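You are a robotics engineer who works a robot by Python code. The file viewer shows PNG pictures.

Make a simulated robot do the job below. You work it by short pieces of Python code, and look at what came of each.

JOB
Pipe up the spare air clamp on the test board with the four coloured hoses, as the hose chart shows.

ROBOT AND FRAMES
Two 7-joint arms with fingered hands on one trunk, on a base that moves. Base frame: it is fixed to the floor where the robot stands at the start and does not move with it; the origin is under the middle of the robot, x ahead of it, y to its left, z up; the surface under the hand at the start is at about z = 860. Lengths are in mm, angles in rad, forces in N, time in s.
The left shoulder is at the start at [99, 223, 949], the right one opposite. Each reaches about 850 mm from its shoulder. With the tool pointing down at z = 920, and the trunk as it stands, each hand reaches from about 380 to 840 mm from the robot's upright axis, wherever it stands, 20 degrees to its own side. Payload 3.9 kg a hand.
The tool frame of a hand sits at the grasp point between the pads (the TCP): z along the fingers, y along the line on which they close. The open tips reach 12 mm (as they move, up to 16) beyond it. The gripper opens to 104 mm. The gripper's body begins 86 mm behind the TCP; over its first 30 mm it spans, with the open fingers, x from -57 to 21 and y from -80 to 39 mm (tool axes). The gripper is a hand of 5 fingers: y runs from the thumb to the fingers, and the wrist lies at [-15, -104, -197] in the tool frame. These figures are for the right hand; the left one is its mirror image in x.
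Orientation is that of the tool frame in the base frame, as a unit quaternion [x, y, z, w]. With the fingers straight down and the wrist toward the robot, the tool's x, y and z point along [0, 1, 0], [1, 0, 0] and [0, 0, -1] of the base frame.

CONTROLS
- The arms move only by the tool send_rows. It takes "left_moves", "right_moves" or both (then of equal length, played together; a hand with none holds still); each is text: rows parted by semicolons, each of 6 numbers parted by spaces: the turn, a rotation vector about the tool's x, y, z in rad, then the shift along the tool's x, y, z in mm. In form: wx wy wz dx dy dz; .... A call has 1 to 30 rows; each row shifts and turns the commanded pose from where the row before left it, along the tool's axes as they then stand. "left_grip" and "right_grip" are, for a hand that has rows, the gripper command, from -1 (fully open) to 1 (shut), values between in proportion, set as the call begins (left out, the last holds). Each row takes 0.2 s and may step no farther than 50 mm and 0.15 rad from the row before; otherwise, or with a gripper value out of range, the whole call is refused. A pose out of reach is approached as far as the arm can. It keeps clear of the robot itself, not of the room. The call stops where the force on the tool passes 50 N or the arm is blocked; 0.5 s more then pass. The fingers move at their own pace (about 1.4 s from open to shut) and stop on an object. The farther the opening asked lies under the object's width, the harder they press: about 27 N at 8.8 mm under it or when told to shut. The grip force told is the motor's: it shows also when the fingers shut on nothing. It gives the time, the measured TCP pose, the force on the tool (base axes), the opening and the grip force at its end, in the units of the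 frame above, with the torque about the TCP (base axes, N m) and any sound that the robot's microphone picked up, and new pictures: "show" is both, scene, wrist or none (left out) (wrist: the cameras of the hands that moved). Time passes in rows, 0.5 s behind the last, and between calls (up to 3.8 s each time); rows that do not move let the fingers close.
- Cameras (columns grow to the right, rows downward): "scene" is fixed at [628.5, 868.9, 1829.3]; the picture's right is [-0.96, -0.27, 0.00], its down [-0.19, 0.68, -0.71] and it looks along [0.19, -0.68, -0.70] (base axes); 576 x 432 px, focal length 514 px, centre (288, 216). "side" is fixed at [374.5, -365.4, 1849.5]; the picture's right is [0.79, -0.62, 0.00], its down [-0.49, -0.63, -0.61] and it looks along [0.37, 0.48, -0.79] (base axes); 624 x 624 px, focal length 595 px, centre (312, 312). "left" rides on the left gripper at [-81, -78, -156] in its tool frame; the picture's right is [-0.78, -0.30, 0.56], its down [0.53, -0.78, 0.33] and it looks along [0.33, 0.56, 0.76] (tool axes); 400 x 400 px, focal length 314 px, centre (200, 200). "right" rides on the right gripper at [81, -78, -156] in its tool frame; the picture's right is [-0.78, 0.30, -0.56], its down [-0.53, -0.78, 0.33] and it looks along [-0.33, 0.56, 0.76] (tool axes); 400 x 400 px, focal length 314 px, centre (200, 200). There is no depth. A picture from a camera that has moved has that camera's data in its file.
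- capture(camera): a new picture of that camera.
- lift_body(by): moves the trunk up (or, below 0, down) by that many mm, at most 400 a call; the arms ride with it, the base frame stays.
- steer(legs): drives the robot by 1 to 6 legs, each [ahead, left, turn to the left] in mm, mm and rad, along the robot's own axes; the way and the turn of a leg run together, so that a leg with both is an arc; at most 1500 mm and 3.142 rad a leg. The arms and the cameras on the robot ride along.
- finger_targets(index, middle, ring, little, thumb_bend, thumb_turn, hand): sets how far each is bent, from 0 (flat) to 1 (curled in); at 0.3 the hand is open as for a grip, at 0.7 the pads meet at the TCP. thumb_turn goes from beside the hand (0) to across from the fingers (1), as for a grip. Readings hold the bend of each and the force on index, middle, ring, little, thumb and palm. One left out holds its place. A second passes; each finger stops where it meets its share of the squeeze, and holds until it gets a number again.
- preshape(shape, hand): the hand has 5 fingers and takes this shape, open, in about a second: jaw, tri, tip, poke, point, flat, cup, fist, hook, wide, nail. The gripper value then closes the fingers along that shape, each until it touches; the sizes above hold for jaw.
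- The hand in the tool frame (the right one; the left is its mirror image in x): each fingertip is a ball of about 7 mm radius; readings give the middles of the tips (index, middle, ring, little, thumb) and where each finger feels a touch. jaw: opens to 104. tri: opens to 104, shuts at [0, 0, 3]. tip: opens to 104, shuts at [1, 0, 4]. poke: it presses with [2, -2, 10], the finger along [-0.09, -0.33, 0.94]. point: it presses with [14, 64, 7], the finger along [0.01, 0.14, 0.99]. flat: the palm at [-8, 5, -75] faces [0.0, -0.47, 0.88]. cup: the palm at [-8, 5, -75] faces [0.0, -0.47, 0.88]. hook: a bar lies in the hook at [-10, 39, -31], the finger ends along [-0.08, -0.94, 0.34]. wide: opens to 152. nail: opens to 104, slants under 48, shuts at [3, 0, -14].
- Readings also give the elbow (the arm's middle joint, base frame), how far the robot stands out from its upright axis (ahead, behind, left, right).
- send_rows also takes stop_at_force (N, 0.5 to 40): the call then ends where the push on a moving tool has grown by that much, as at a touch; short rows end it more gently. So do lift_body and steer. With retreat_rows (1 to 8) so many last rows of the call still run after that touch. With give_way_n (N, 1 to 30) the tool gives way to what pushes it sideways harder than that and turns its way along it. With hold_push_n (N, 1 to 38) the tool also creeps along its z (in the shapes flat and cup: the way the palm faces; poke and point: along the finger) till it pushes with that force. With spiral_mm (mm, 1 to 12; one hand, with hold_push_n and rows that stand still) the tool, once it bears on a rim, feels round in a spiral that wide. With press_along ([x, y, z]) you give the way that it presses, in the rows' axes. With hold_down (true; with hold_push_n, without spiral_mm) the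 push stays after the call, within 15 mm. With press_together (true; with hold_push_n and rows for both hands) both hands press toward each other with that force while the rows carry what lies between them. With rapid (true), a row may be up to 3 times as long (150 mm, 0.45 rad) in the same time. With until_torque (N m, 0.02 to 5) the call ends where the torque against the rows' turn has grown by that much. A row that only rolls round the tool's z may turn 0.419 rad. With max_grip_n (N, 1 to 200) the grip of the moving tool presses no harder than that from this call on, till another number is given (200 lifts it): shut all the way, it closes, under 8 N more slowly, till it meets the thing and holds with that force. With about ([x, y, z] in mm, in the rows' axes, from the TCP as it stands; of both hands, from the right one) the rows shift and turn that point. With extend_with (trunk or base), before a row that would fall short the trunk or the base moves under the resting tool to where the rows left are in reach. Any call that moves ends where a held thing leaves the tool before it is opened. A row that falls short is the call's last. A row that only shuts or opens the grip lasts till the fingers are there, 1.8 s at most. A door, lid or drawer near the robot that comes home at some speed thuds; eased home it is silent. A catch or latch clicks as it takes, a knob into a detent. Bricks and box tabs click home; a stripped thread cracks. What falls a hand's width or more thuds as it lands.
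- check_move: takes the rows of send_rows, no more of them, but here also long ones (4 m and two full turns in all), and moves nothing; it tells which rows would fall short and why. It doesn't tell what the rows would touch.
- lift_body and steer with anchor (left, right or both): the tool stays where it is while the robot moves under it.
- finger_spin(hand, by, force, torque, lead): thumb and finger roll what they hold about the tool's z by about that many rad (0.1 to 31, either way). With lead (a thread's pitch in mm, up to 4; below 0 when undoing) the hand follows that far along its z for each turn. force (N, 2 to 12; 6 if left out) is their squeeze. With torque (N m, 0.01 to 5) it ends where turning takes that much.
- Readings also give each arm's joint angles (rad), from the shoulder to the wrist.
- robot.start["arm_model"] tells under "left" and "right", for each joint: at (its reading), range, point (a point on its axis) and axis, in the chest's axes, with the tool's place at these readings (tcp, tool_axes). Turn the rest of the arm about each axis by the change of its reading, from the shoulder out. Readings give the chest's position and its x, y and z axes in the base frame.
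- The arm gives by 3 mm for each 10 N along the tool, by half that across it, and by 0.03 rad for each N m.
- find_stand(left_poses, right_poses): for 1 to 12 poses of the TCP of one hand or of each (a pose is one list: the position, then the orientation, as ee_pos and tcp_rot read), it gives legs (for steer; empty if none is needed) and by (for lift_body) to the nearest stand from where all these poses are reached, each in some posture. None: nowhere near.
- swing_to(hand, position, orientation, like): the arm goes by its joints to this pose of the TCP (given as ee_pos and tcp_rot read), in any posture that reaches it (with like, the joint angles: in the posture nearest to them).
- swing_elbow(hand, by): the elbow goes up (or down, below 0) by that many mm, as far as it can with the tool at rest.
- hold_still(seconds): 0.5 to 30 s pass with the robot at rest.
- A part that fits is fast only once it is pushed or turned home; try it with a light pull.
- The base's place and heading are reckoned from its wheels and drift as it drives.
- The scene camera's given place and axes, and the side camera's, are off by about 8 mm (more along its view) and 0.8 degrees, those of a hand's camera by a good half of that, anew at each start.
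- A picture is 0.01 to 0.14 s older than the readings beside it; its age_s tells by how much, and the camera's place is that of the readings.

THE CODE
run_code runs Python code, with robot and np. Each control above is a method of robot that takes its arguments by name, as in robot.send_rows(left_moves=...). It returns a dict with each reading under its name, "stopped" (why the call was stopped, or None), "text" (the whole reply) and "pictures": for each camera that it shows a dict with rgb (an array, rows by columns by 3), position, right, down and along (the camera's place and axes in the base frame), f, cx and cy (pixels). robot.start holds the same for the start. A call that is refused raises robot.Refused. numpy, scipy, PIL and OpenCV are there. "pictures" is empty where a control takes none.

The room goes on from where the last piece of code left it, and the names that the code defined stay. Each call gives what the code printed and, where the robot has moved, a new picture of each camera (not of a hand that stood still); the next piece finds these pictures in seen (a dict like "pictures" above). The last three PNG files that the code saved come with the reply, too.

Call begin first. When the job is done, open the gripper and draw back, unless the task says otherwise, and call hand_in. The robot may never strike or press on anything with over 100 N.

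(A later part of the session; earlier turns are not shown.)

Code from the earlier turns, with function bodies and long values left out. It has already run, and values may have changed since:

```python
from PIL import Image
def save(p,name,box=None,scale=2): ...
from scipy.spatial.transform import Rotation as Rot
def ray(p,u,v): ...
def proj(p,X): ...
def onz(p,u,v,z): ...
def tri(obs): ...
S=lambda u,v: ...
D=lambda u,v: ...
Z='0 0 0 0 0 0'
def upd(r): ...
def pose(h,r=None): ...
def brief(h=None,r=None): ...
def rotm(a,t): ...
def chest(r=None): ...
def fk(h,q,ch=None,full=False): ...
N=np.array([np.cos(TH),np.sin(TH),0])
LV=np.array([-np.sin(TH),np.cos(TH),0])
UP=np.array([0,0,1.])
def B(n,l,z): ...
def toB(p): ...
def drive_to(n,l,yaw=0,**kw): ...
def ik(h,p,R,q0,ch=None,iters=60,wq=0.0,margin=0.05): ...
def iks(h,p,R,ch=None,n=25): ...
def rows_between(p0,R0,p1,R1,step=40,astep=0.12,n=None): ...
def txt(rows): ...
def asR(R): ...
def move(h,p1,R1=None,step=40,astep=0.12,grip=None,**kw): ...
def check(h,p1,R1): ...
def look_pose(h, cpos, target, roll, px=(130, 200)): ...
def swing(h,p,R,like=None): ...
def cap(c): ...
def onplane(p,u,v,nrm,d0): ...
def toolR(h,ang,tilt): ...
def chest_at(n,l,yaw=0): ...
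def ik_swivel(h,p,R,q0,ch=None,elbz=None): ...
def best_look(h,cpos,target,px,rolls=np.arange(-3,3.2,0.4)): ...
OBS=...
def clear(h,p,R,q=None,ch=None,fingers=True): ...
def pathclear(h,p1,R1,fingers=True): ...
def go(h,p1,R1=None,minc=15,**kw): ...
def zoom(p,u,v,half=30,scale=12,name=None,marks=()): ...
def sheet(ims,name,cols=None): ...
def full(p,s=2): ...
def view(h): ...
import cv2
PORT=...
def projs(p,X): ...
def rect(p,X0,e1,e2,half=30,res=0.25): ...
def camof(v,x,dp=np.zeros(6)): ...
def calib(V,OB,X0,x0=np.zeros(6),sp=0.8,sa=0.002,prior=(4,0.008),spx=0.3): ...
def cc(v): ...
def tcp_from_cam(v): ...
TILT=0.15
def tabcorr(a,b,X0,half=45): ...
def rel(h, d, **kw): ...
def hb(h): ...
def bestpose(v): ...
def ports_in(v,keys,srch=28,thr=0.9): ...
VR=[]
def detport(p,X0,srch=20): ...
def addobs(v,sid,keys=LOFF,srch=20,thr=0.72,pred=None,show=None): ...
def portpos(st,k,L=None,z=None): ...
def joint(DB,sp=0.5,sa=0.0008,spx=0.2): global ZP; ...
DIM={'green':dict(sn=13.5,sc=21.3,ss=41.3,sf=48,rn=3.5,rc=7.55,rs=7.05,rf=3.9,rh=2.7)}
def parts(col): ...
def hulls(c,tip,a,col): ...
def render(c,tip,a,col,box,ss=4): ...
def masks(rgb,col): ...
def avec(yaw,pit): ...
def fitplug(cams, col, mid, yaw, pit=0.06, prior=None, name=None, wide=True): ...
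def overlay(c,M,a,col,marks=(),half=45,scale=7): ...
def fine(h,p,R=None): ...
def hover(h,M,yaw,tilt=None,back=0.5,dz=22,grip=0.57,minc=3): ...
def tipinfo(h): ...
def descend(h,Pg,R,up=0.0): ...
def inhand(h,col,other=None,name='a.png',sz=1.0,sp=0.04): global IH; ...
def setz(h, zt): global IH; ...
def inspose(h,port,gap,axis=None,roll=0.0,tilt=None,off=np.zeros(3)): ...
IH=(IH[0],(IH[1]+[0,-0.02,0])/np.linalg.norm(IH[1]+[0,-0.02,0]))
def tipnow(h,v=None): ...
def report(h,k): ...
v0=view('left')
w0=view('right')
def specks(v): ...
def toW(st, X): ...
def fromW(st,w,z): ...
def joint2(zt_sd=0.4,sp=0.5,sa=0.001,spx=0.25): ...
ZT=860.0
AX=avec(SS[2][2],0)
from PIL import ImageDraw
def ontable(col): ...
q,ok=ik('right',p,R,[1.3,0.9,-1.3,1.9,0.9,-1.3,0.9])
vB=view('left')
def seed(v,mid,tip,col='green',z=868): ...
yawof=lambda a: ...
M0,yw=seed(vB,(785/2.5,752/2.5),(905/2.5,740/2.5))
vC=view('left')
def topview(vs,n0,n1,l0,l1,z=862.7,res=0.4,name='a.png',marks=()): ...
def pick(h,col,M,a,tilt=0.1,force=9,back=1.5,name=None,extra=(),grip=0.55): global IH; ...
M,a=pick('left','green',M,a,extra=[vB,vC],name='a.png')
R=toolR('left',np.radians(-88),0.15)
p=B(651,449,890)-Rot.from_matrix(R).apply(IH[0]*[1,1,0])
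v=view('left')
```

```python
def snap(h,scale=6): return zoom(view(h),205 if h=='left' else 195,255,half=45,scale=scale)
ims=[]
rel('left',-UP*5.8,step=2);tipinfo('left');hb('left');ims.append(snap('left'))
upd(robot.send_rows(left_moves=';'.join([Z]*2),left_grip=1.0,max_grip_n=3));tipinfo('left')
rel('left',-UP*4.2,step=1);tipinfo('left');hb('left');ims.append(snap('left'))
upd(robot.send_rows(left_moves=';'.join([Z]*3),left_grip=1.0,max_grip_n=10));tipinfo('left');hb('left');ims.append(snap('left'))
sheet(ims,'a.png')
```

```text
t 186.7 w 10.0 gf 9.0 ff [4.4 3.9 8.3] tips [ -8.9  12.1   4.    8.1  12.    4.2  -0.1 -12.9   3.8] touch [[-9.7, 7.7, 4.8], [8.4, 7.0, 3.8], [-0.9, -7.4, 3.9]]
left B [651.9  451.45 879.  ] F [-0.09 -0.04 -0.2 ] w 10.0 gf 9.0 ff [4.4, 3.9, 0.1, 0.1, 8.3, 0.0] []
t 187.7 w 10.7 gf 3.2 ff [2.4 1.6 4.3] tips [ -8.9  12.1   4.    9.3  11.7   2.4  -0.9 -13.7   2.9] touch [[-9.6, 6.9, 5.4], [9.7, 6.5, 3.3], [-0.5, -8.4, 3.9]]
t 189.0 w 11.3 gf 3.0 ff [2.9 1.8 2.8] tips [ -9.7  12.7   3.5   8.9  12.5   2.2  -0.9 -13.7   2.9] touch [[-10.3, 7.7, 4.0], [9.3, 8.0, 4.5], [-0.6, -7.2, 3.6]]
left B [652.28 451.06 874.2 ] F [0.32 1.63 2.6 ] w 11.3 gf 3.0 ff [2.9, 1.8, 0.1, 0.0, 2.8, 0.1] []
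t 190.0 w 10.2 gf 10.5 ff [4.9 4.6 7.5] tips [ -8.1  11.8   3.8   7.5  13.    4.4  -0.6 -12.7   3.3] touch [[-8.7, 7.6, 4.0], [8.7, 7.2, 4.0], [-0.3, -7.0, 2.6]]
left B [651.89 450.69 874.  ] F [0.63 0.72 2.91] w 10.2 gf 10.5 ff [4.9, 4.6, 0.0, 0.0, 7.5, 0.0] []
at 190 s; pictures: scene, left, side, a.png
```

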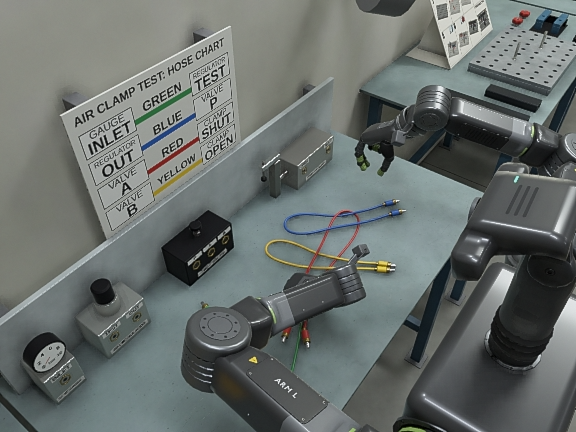

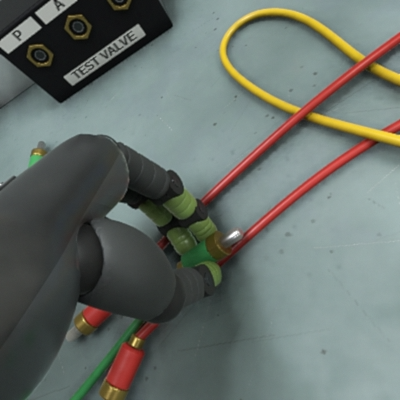

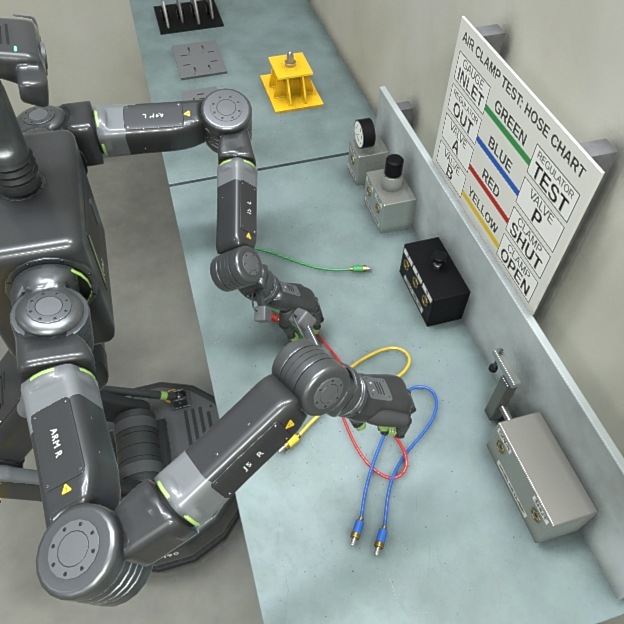

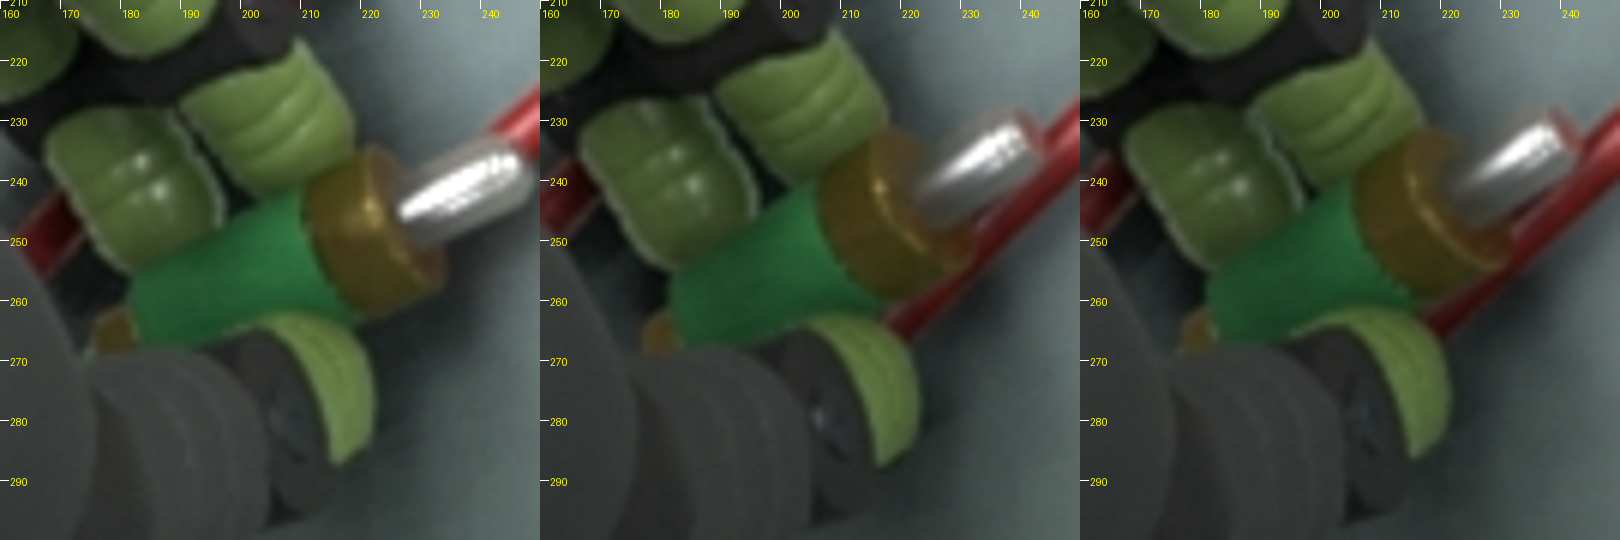

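```python
rel('left',UP*14,step=4);tipinfo('left');hb('left')
v=view('left');zoom(v,205,255,half=50,scale=9,name='a.png')
for cp,px in (((800,300,1030),(70,150)),):
    for roll in np.arange(1.8,3.7,0.3):
        p,R=look_pose('right',B(*cp),B(800,680,915),roll,px)
        s=[x for x in iks('right',p,R,n=8) if x[1][5]<0]
        if s: print(round(roll,1),toB(p),clear('right',p,R,s[0][1]),round(s[0][0],2),s[0][1])
```

```text
t 191.4 w 10.2 gf 10.0 ff [4.7 4.3 9. ] tips [ -8.1  11.8   3.8   8.9  12.9   4.   -0.6 -12.7   3.3] touch [[-10.0, 8.2, 3.8], [8.6, 8.1, 4.1], [0.6, -6.4, 3.0]]
left B [652.11 450.13 887.7 ] F [ 1.08 -0.54 -1.2 ] w 10.2 gf 10.0 ff [4.7, 4.3, 0.0, 0.0, 9.0, 0.0] []
1.8 [725.14 445.   928.26] (0, 'arm', 'table') 0.36 [ 0.57  0.37 -0.1   1.34  1.55 -1.65  1.04]
2.1 [712.12 452.13 951.8 ] (15, 'h2', 'table') 0.51 [ 0.58  0.56 -0.32  1.46  1.77 -1.5   1.42]
2.4 [706.95 460.05 977.97] (-14, 'arm', 'table') 0.12 [ 0.54  0.24  0.08  1.55  1.45 -1.89  1.82]
2.7 [ 710.09  468.06 1004.44] (67, 'h2', 'table') 0.06 [ 1.95 -0.26  2.5   1.59 -1.54 -1.87  0.51]
3.0 [ 721.26  475.44 1028.84] (31, 'arm', 'table') 0.42 [ 0.67  0.53 -0.29  1.59  1.85 -1.59  2.54]
3.3 [ 739.47  481.54 1048.98] (106, 'h8', 'clamparm') 0.3 [ 0.97  0.78 -0.8   1.55  2.25 -1.29  2.71]
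at 191 s; pictures: scene, left, side, a.png
```

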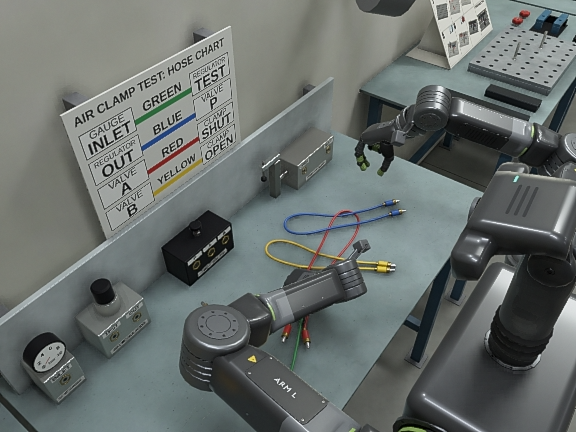

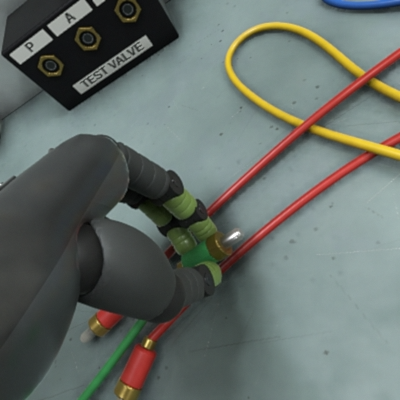

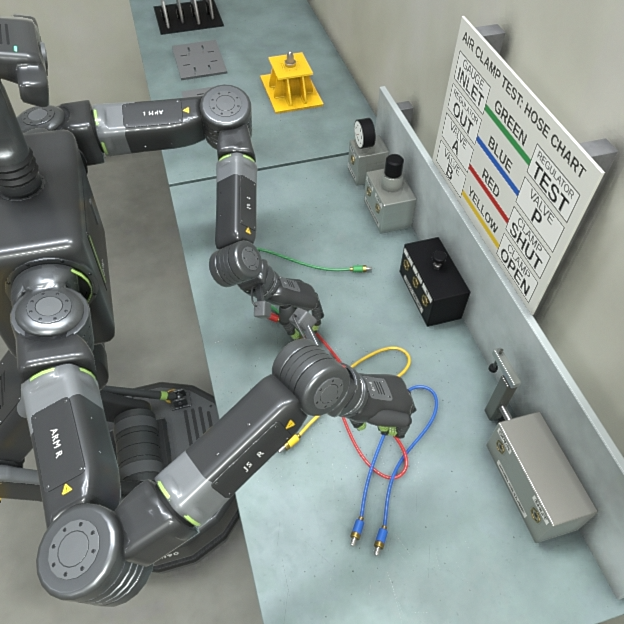

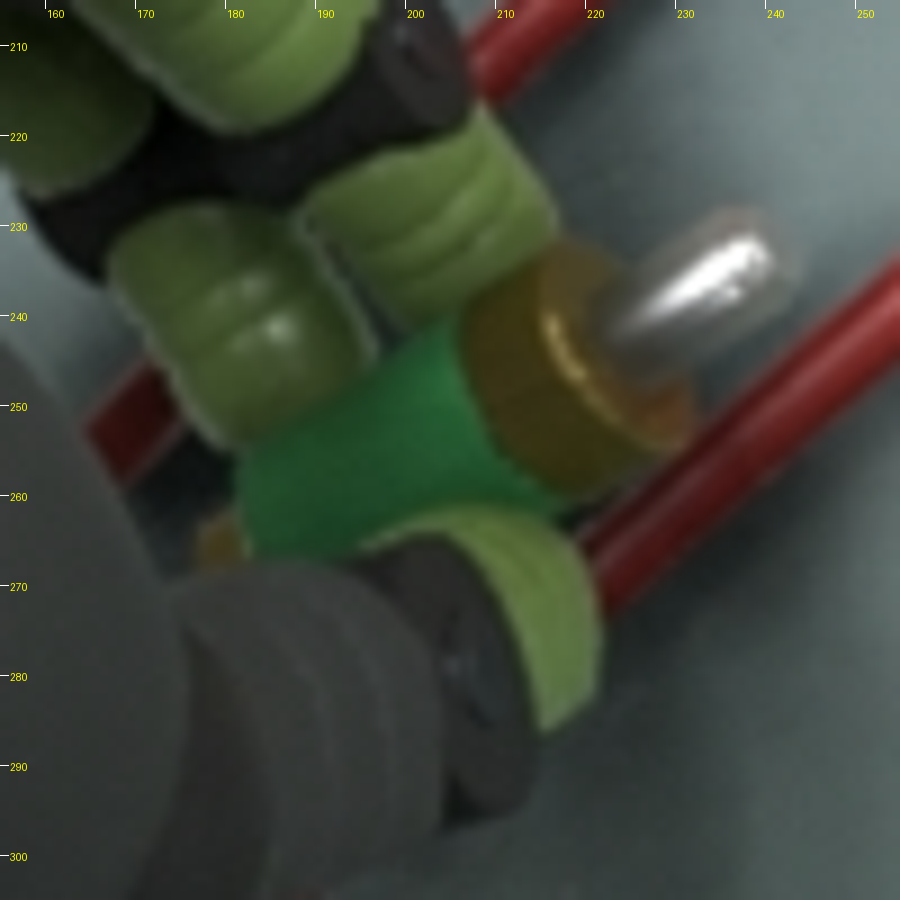

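```python
def faceview(v,k,w=100,h0=-60,h1=45,res=0.2,dn=0):
    c=cc(v);ls=np.arange(w,-w,-res);zs=np.arange(h1,h0,-res);Lg,Zg=np.meshgrid(ls,zs);e=np.cross(UP,AX)
    uv=projs(c,PORT[k]+dn*AX+Lg[...,None]*e+Zg[...,None]*UP)-0.5
    im=Image.fromarray(cv2.remap(c['rgb'],uv[...,0].astype(np.float32),uv[...,1].astype(np.float32),cv2.INTER_CUBIC));im=im.point(lambda x:int(255*(x/255)**0.6));d=ImageDraw.Draw(im)
    for l in range(-w,w+1,10):
        d.text(((w-l)/res-6,2),str(l),fill='yellow')
        for z in range(h0,h1+1,10): x,y=(w-l)/res,(h1-z)/res;d.point([(x,y),(x+1,y),(x,y+1),(x+1,y+1)],fill='red')
    for z in range(h0,h1+1,10): d.text((2,(h1-z)/res-5),str(z),fill='yellow')
    return im
sheet([faceview(VR[1],'A',h0=-60,h1=50),faceview(VR[2],'A',h0=-60,h1=50)],'a.png',1)
```

```text
at 191 s; pictures: a.png
```

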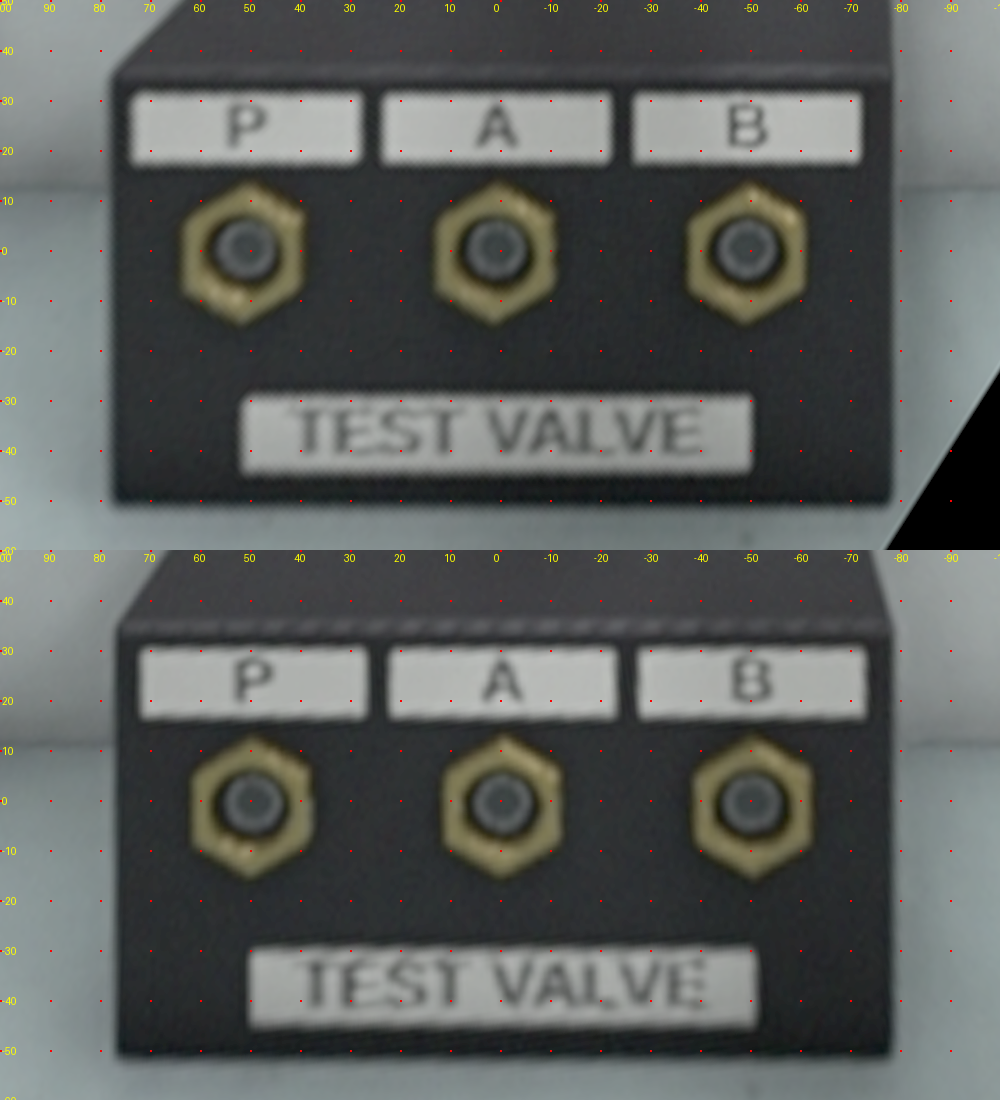

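```python
def planecorr(a,b,l,z,half=35):
    out=[]
    for n in np.arange(975,1030,1.0):
        i1,_=rect(cc(a),B(n,l,z),-LV,-UP,half,0.7);i2,_=rect(cc(b),B(n,l,z),-LV,-UP,half,0.7)
        out.append((round(float(np.corrcoef(i1.mean(2).ravel(),i2.mean(2).ravel())[0,1]),2),float(n)))
    return sorted(out)[-3:]
print(planecorr(VR[0],VR[1],480,1110),planecorr(VR[0],VR[3],480,1110),planecorr(VR[1],VR[2],440,1100))
# backboard foot and top edge
print('foot',toB(onz(cc(VR[1]),205,62,860)),toB(onz(cc(VR[2]),100,300,860)))
ims=[]
for u in (VR[0],VR[2]):
    im,g=rect(cc(u),B(988,400,1060),-LV,-UP,40,0.15);im=Image.fromarray(im);d=ImageDraw.Draw(im)
    for t in range(-40,41,5): d.text((2,(t+40)/0.15-5),str(1060-t),fill='red')
    ims.append(im)
sheet(ims,'a.png')
```

```text
[(-0.27, 1026.0), (-0.27, 1027.0), (-0.27, 1028.0)] [(0.07, 1010.0), (0.07, 1011.0), (0.07, 1012.0)] [(-0.2, 980.0), (-0.2, 981.0), (-0.19, 975.0)]
foot [996.57 678.26 860.  ] [989.66 280.1  860.  ]
at 191 s; pictures: a.png
```

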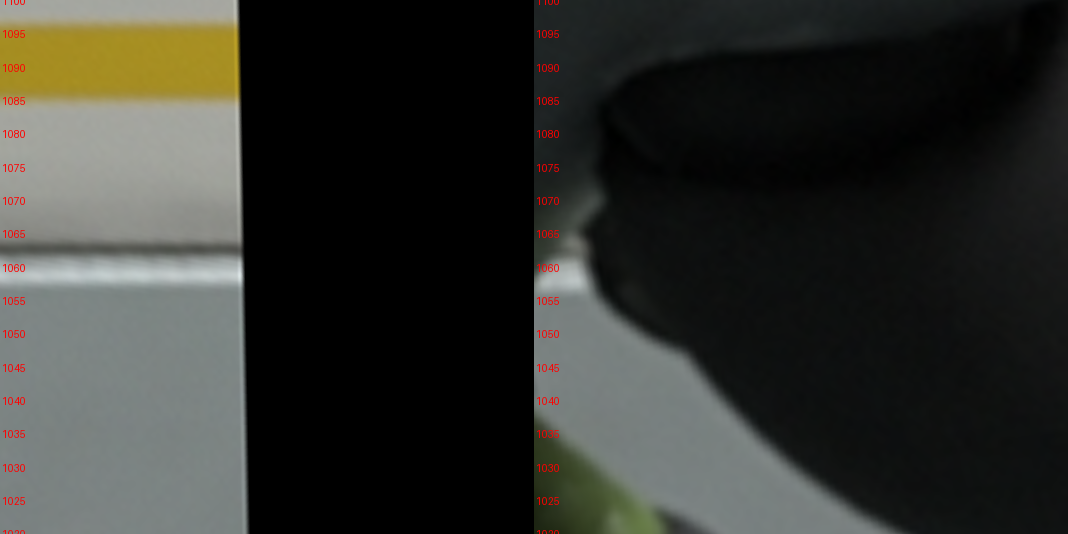

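```python
OBS['board']=([988,-140,860],[1010,985,1061]);OBS['chart']=([1003,255,1050],[1060,760,1360])
OBS['gaugebox']=([908,868,860],[990,934,951]);OBS['dial']=([914,868,951],[950,932,1020]);OBS['reg']=([908,692,860],[990,808,951]);OBS['regknob']=([925,726,951],[975,776,1022])
OBS['valve']=([908,411,860],[990,568,951]);OBS['vknob']=([935,475,951],[965,505,986]);OBS['clamp']=([908,-41,860],[990,141,951]);OBS['clamparm']=([925,141,860],[975,255,992])
def seatpose(h,dist,tilt=0.2,rho=0.66,depth=0.3,side=None):
    sg=1 if h=='left' else -1;e=np.cross(UP,AX)
    E=PORT['A']+AX*13+e*sg*77.0+UP*34.6
    Rr=Rot.from_rotvec(-AX*sg*rho);R=Rr*Rot.from_matrix(toolR(h,yawof(AX),tilt));dn=Rr.apply(-UP)
    mid=E-dn*(7.25+dist)
    return mid-R.apply([IH[0][0],IH[0][1],depth]),R,dn
IH=(np.array([0.,-0.3,3.5]),np.array([-1,0.02,-0.1]))
p,R,dn=seatpose('left',14);print(toB(p),toB(R.apply([0,1,0])),clear('left',p,R,fingers=False))
go('left',B(720,530,925),toolR('left',np.radians(-45),0.15),step=20,astep=0.1);tipinfo('left')
go('left',B(840,590,965),toolR('left',np.radians(0),0.2),step=20,astep=0.1);tipinfo('left')
print(check('left',p,R).split('\n')[0])
pr,Rr=look_pose('right',B(810,310,1040),B(880,640,935),2.8,(70,150));print(toB(pr),pathclear('right',pr,Rr),check('right',pr,Rr).split('\n')[0])
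```

```text
[920.55 580.   966.34] [ 0.    0.79 -0.61] (4, 'h8', 'chart')
t 193.5 w 10.2 gf 9.9 ff [4.6 4.3 8.9] tips [ -8.1  11.8   3.8   8.9  12.9   4.   -0.6 -12.7   3.3] touch [[-9.1, 7.9, 5.0], [9.3, 7.6, 3.9], [-0.2, -7.3, 2.6]]
t 196.2 w 10.2 gf 9.9 ff [4.8 4.2 8.9] tips [ -8.1  11.8   3.8   8.9  12.9   4.   -0.6 -12.7   3.3] touch [[-8.7, 6.8, 4.4], [8.8, 7.9, 4.3], [-0.5, -7.2, 3.8]]
every row is in reach
[ 760.23  494.84 1021.58] (87, 'h2', 'table') every row is in reach
at 196 s; pictures: scene, left, side
```

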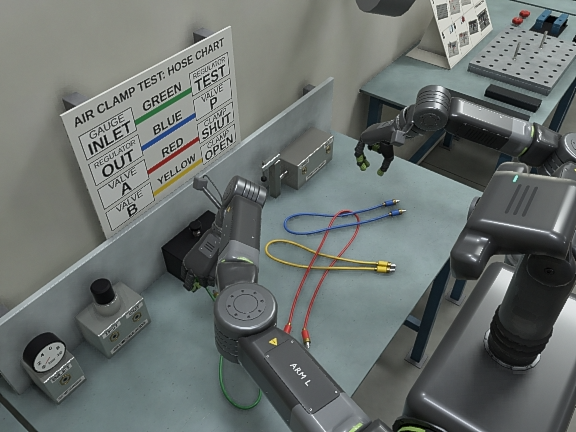

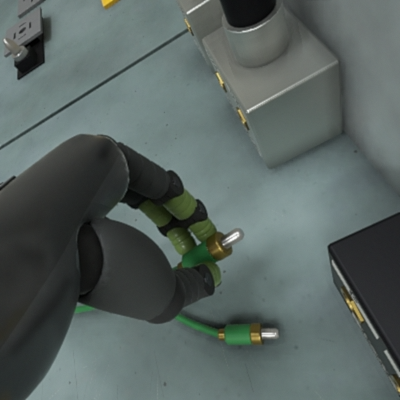

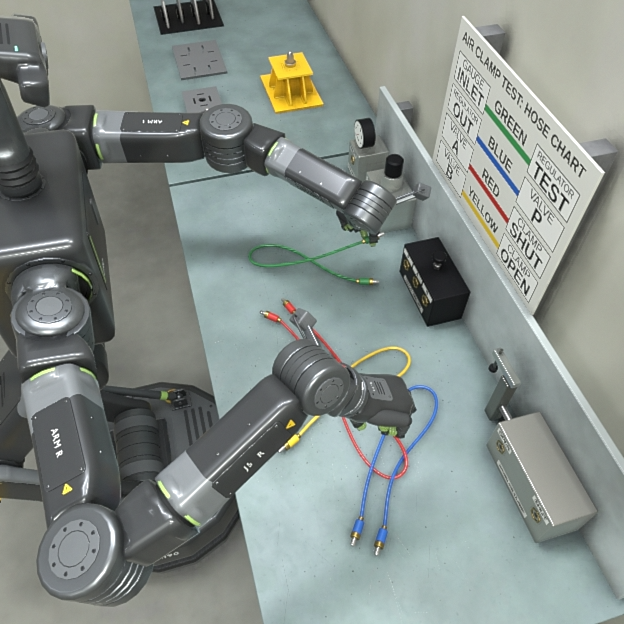

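```python
go('left',p-AX*40+UP*6,R,step=20,astep=0.1,minc=0)
go('right',pr-LV*30,Rr);brief('right')
fine('left',p,R);tipinfo('left')
v=view('left');w=view('right');addobs(w,2,['P','A','B'],srch=8)
E=PORT['A']+np.cross(UP,AX)*77.5+UP*35
mk=lambda u:[tuple(proj(cc(u),E+AX*t)) for t in (0,20,40,60)]
sheet([zoom(v,215,255,half=55,scale=7,marks=mk(v)),zoom(w,*proj(cc(w),p),half=35,scale=11,marks=mk(w))],'a.png')
```

```text
right p [ 879.   148.7 1022.8] F [0.7, -0.5, 0.0] T [-0.02, 0.0, -0.02] w 26.3 gf 0.1 q [ 1.07  0.93 -1.09  1.61  2.31 -0.96  2.17] elb [456.0, -71.2, 1073.3]
  t 203.4 stopped None base [443.1, 445.3, -0.387] chest [429.4, 451.7, 1175.1] []
t 204.2 w 10.2 gf 9.5 ff [4.7 4.3 8.7] tips [ -8.1  11.8   3.8   8.9  12.9   4.   -0.6 -12.7   3.3] touch [[-9.2, 8.5, 3.5], [9.6, 7.8, 4.1], [-0.1, -7.2, 3.3]]
at 205 s; pictures: scene, right, left, side, a.png
```

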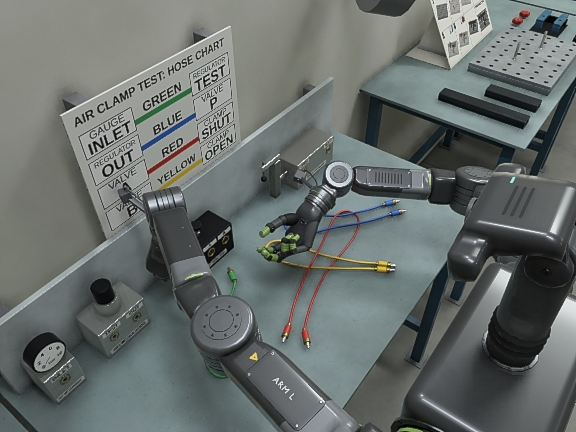

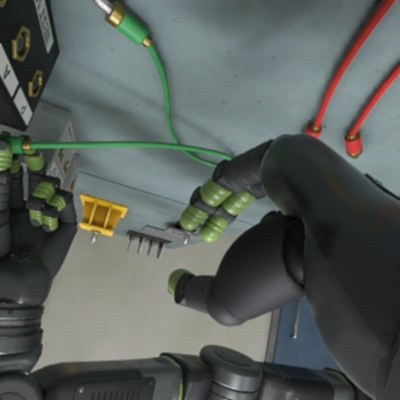

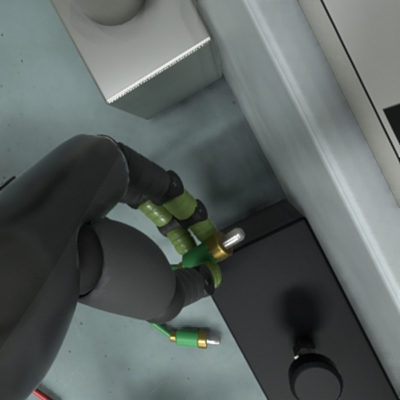

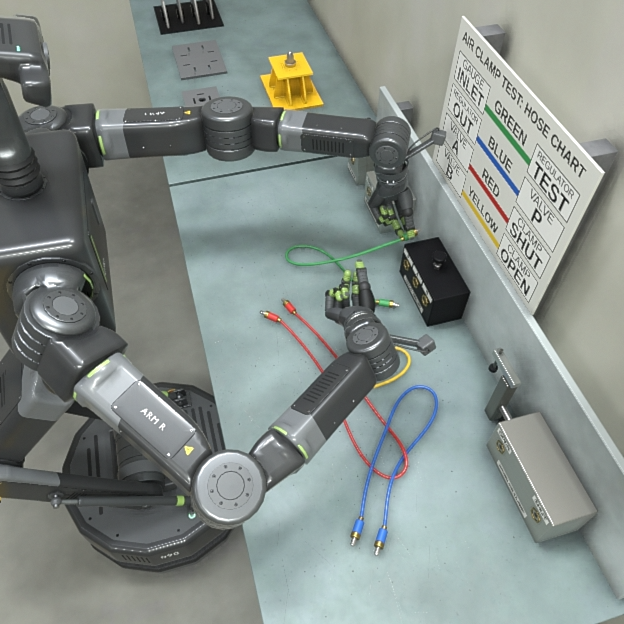

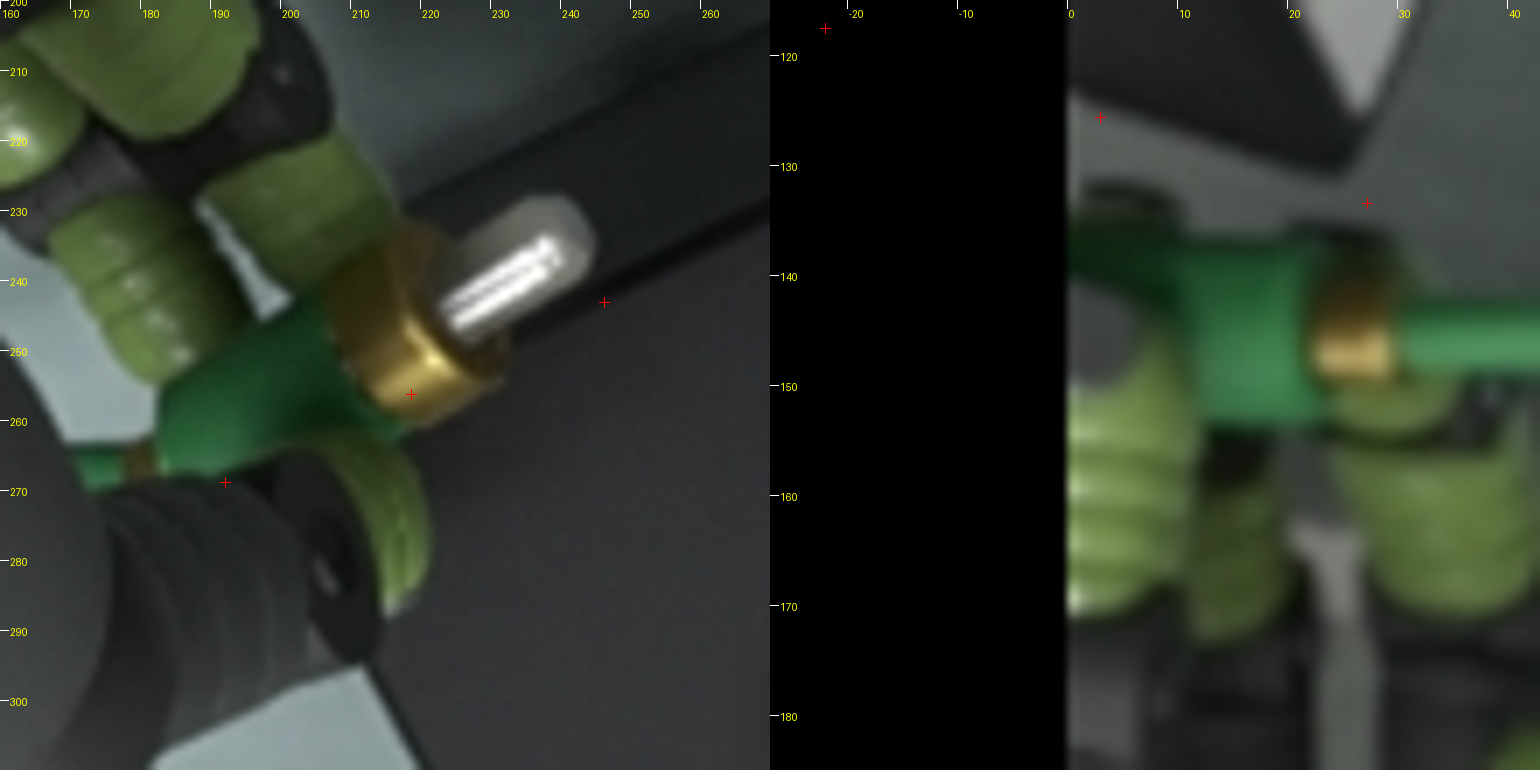

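```python
pr,Rr=look_pose('right',B(810,285,1040),B(915,600,940),2.8,(65,150));print(toB(pr),pathclear('right',pr,Rr))
go('right',pr,Rr)
def both(h,scale=7):
    o='right' if h=='left' else 'left';v=view(h);w=view(o);pp,_=bestpose(v)
    return [zoom(v,210 if h=='left' else 190,252,half=40,scale=scale),zoom(w,*proj(cc(w),pp),half=40,scale=scale)]
ims=both('left',5)
pf,R,dn=seatpose('left',0)
def along(h): return (bestpose(view(h))[0]-pf)@dn
rel('left',dn*8,step=2);print(along('left'));hb('left');ims+=both('left',5)
upd(robot.send_rows(left_moves=Z,left_grip=1.0,max_grip_n=4))
rel('left',dn*3,step=1);print(along('left'));hb('left');tipinfo('left');ims+=both('left',5)
rel('left',dn*3,step=1);print(along('left'));hb('left');tipinfo('left');ims+=both('left',5)
sheet(ims,'a.png',4)
```

```text
[ 779.    473.97 1022.41] (87, 'h2', 'table')
-8.476796417695445
left B [920.23 577.09 961.5 ] F [1.17 1.65 3.  ] w 10.8 gf 9.7 ff [4.7, 5.1, 0.0, 0.0, 10.2, 0.0] []
-3.232833097592674
left B [918.8  572.85 958.  ] F [-0.59  1.49  3.  ] w 11.2 gf 3.6 ff [2.8, 1.7, 0.0, 0.0, 4.8, 0.0] []
t 211.0 w 11.2 gf 3.6 ff [2.8 1.7 4.8] tips [ -9.8  11.9   3.2   8.9  12.8   3.4   0.  -13.1   3.4] touch [[-10.0, 7.1, 3.8], [9.5, 7.9, 1.6], [-0.8, -6.5, 1.5]]
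-0.23228535653141957
left B [919.14 570.94 956.2 ] F [-0.24  0.87 -1.  ] w 10.3 gf 3.9 ff [0.5, 1.4, 0.0, 0.0, 0.4, 0.0] []
t 213.0 w 10.3 gf 3.9 ff [0.5 1.4 0.4] tips [-8.5  8.3  3.1  8.6 11.5  3.1 -0.5 -8.6  1.8] touch [[-7.1, 8.3, -5.0], [12.3, 8.6, 10.5]]
at 213 s; pictures: scene, right, left, side, a.png
```

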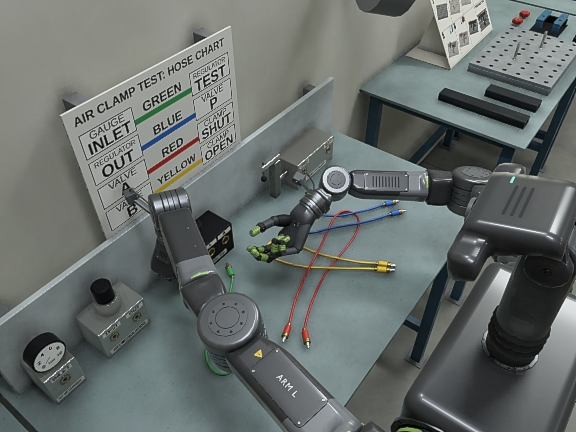

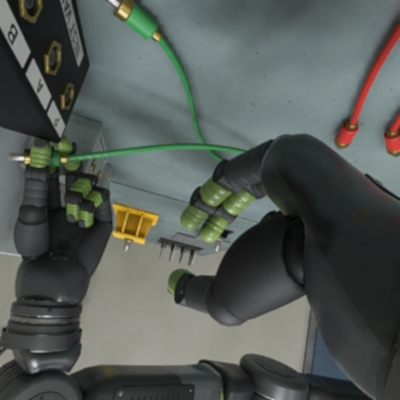

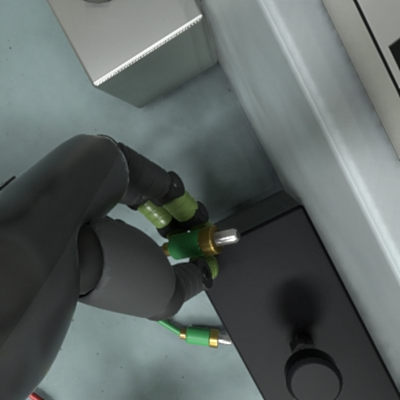

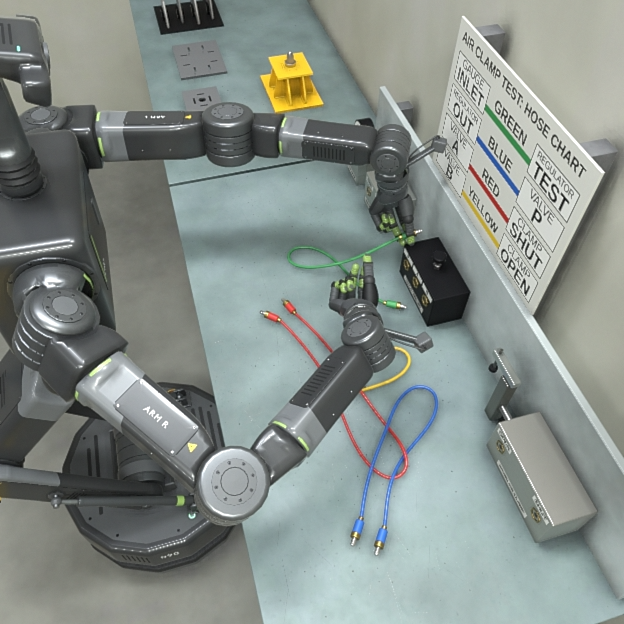

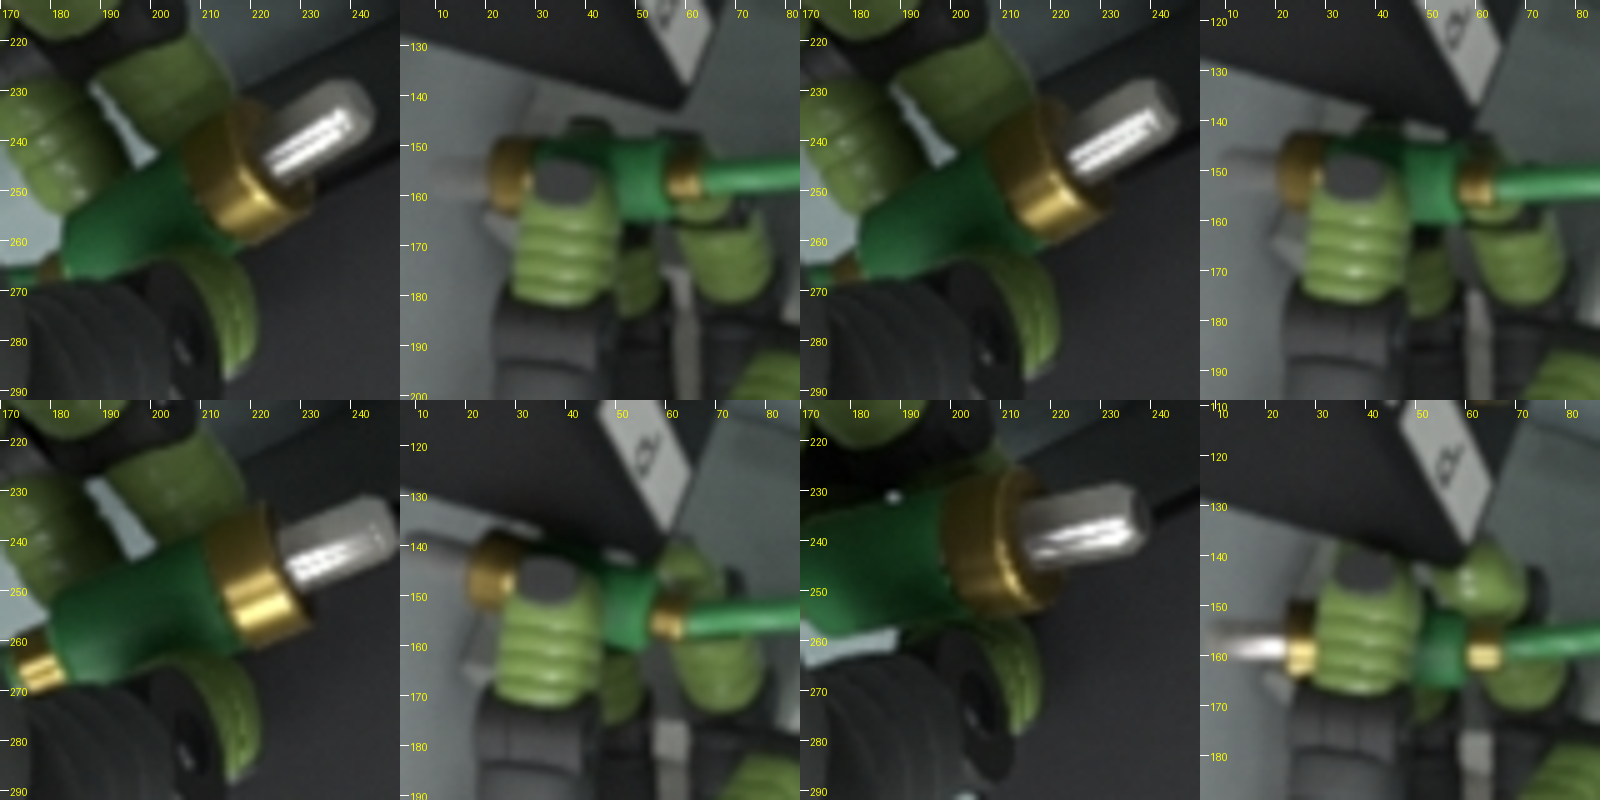

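```python
rel('left',-dn*6,step=2);tipinfo('left');ims=both('left',5)
p,R=pose('left')
move('left',B(872,590,960),R,step=6);ims+=both('left',5)
move('left',B(850,610,905),Rot.from_rotvec(-AX*0.3)*Rot.from_matrix(toolR('left',0,0.05)),step=6,astep=0.05);ims+=both('left',5)
tipinfo('left');sheet(ims,'a.png',4)
```

```text
t 214.3 w 5.9 gf 4.0 ff [0.3 0.3 0.2] tips [-8.1  8.5  3.1  8.7  8.8  4.1 -1.5 -5.9  2.5] touch []
t 220.0 w 2.7 gf 3.2 ff [0.3 0.  0.7] tips [-8.6  7.4  4.2  9.3  8.5  2.9  0.  -4.7  1.7] touch [[-10.2, 10.1, -17.1], [-0.2, -1.8, -6.8]]
at 220 s; pictures: scene, left, side, a.png
```

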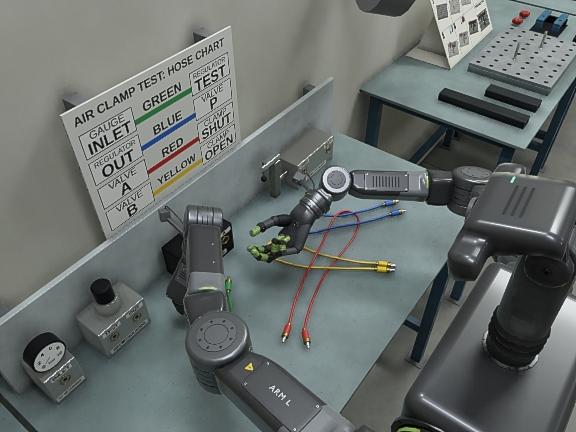

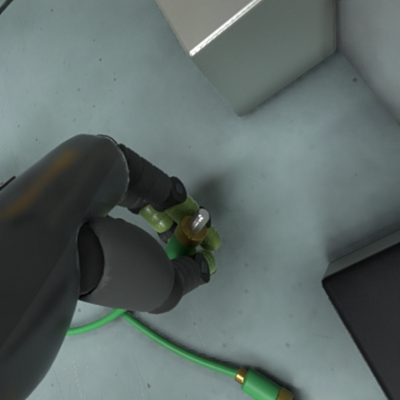

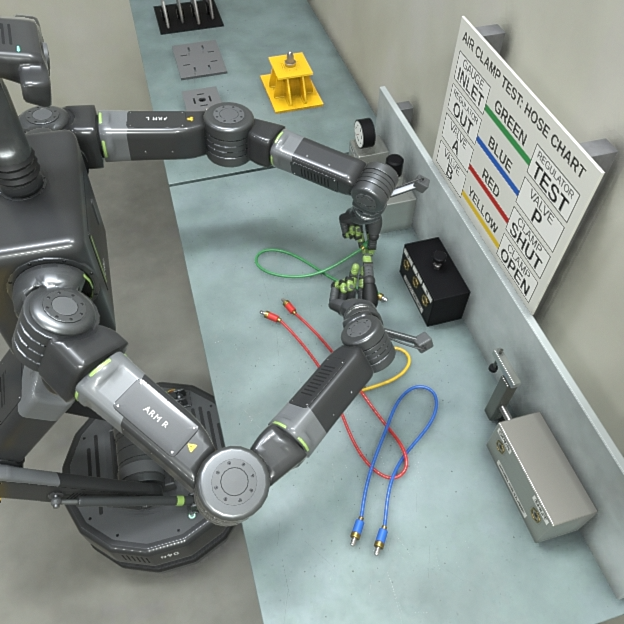

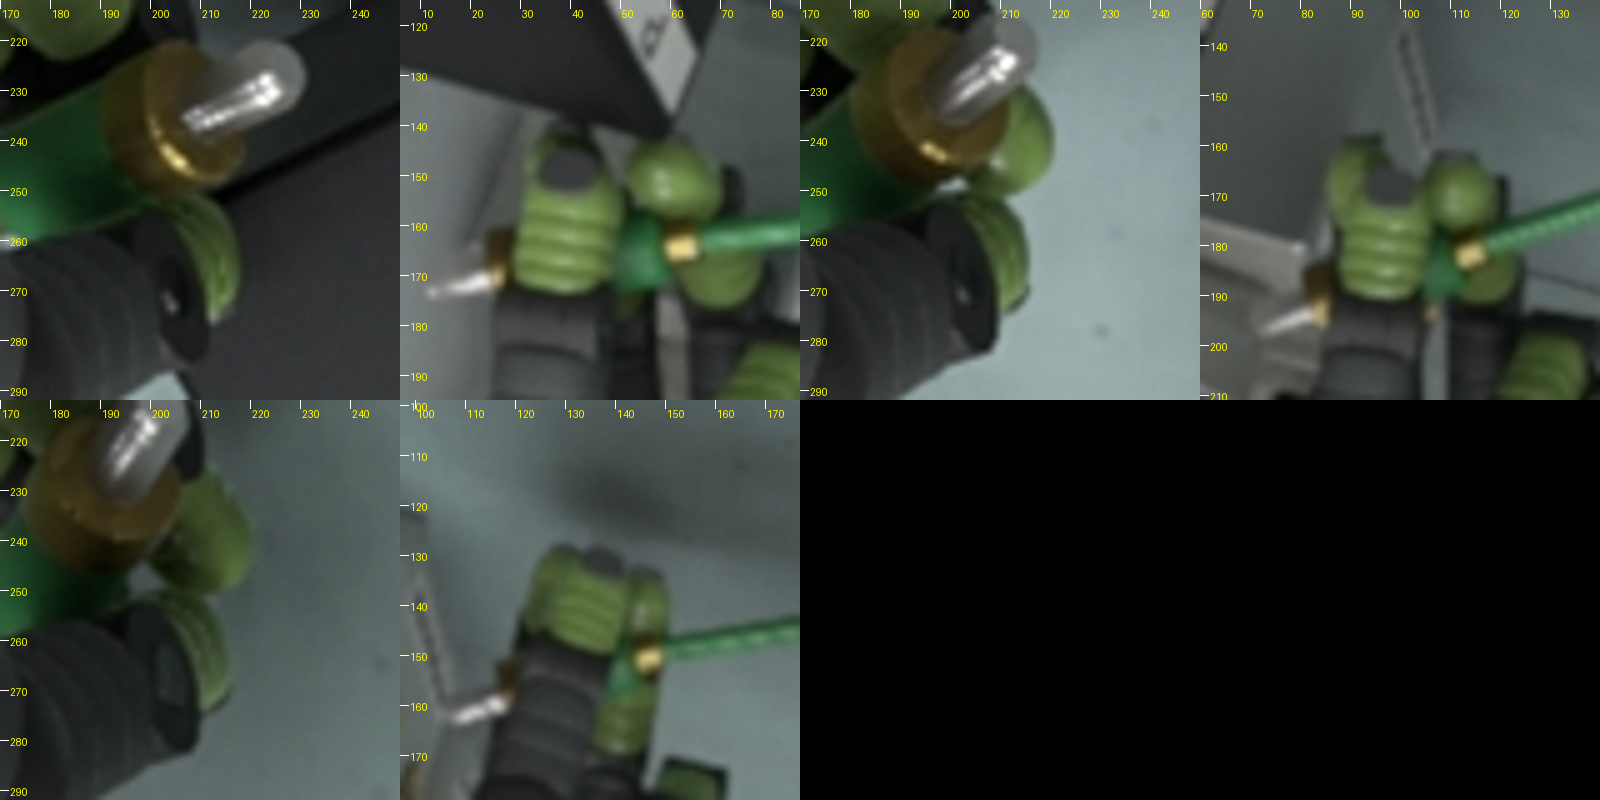

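```python
move('left',B(805,690,895),toolR('left',0,0.05),step=10,astep=0.05)
move('left',B(800,700,877),step=5)
upd(robot.send_rows(left_moves=';'.join([Z]*3),left_grip=0.55,max_grip_n=10));hb('left')
v=view('left');w=view('right');sheet([full(v,2),full(w,2)],'a.png')
```

```text
left B [799.8  700.03 876.3 ] F [-0.01 -0.01 -0.45] w 23.2 gf 0.1 ff [0.1, 0.1, 0.0, 0.0, 0.0, 0.1] []
at 226 s; pictures: scene, left, side, a.png
```

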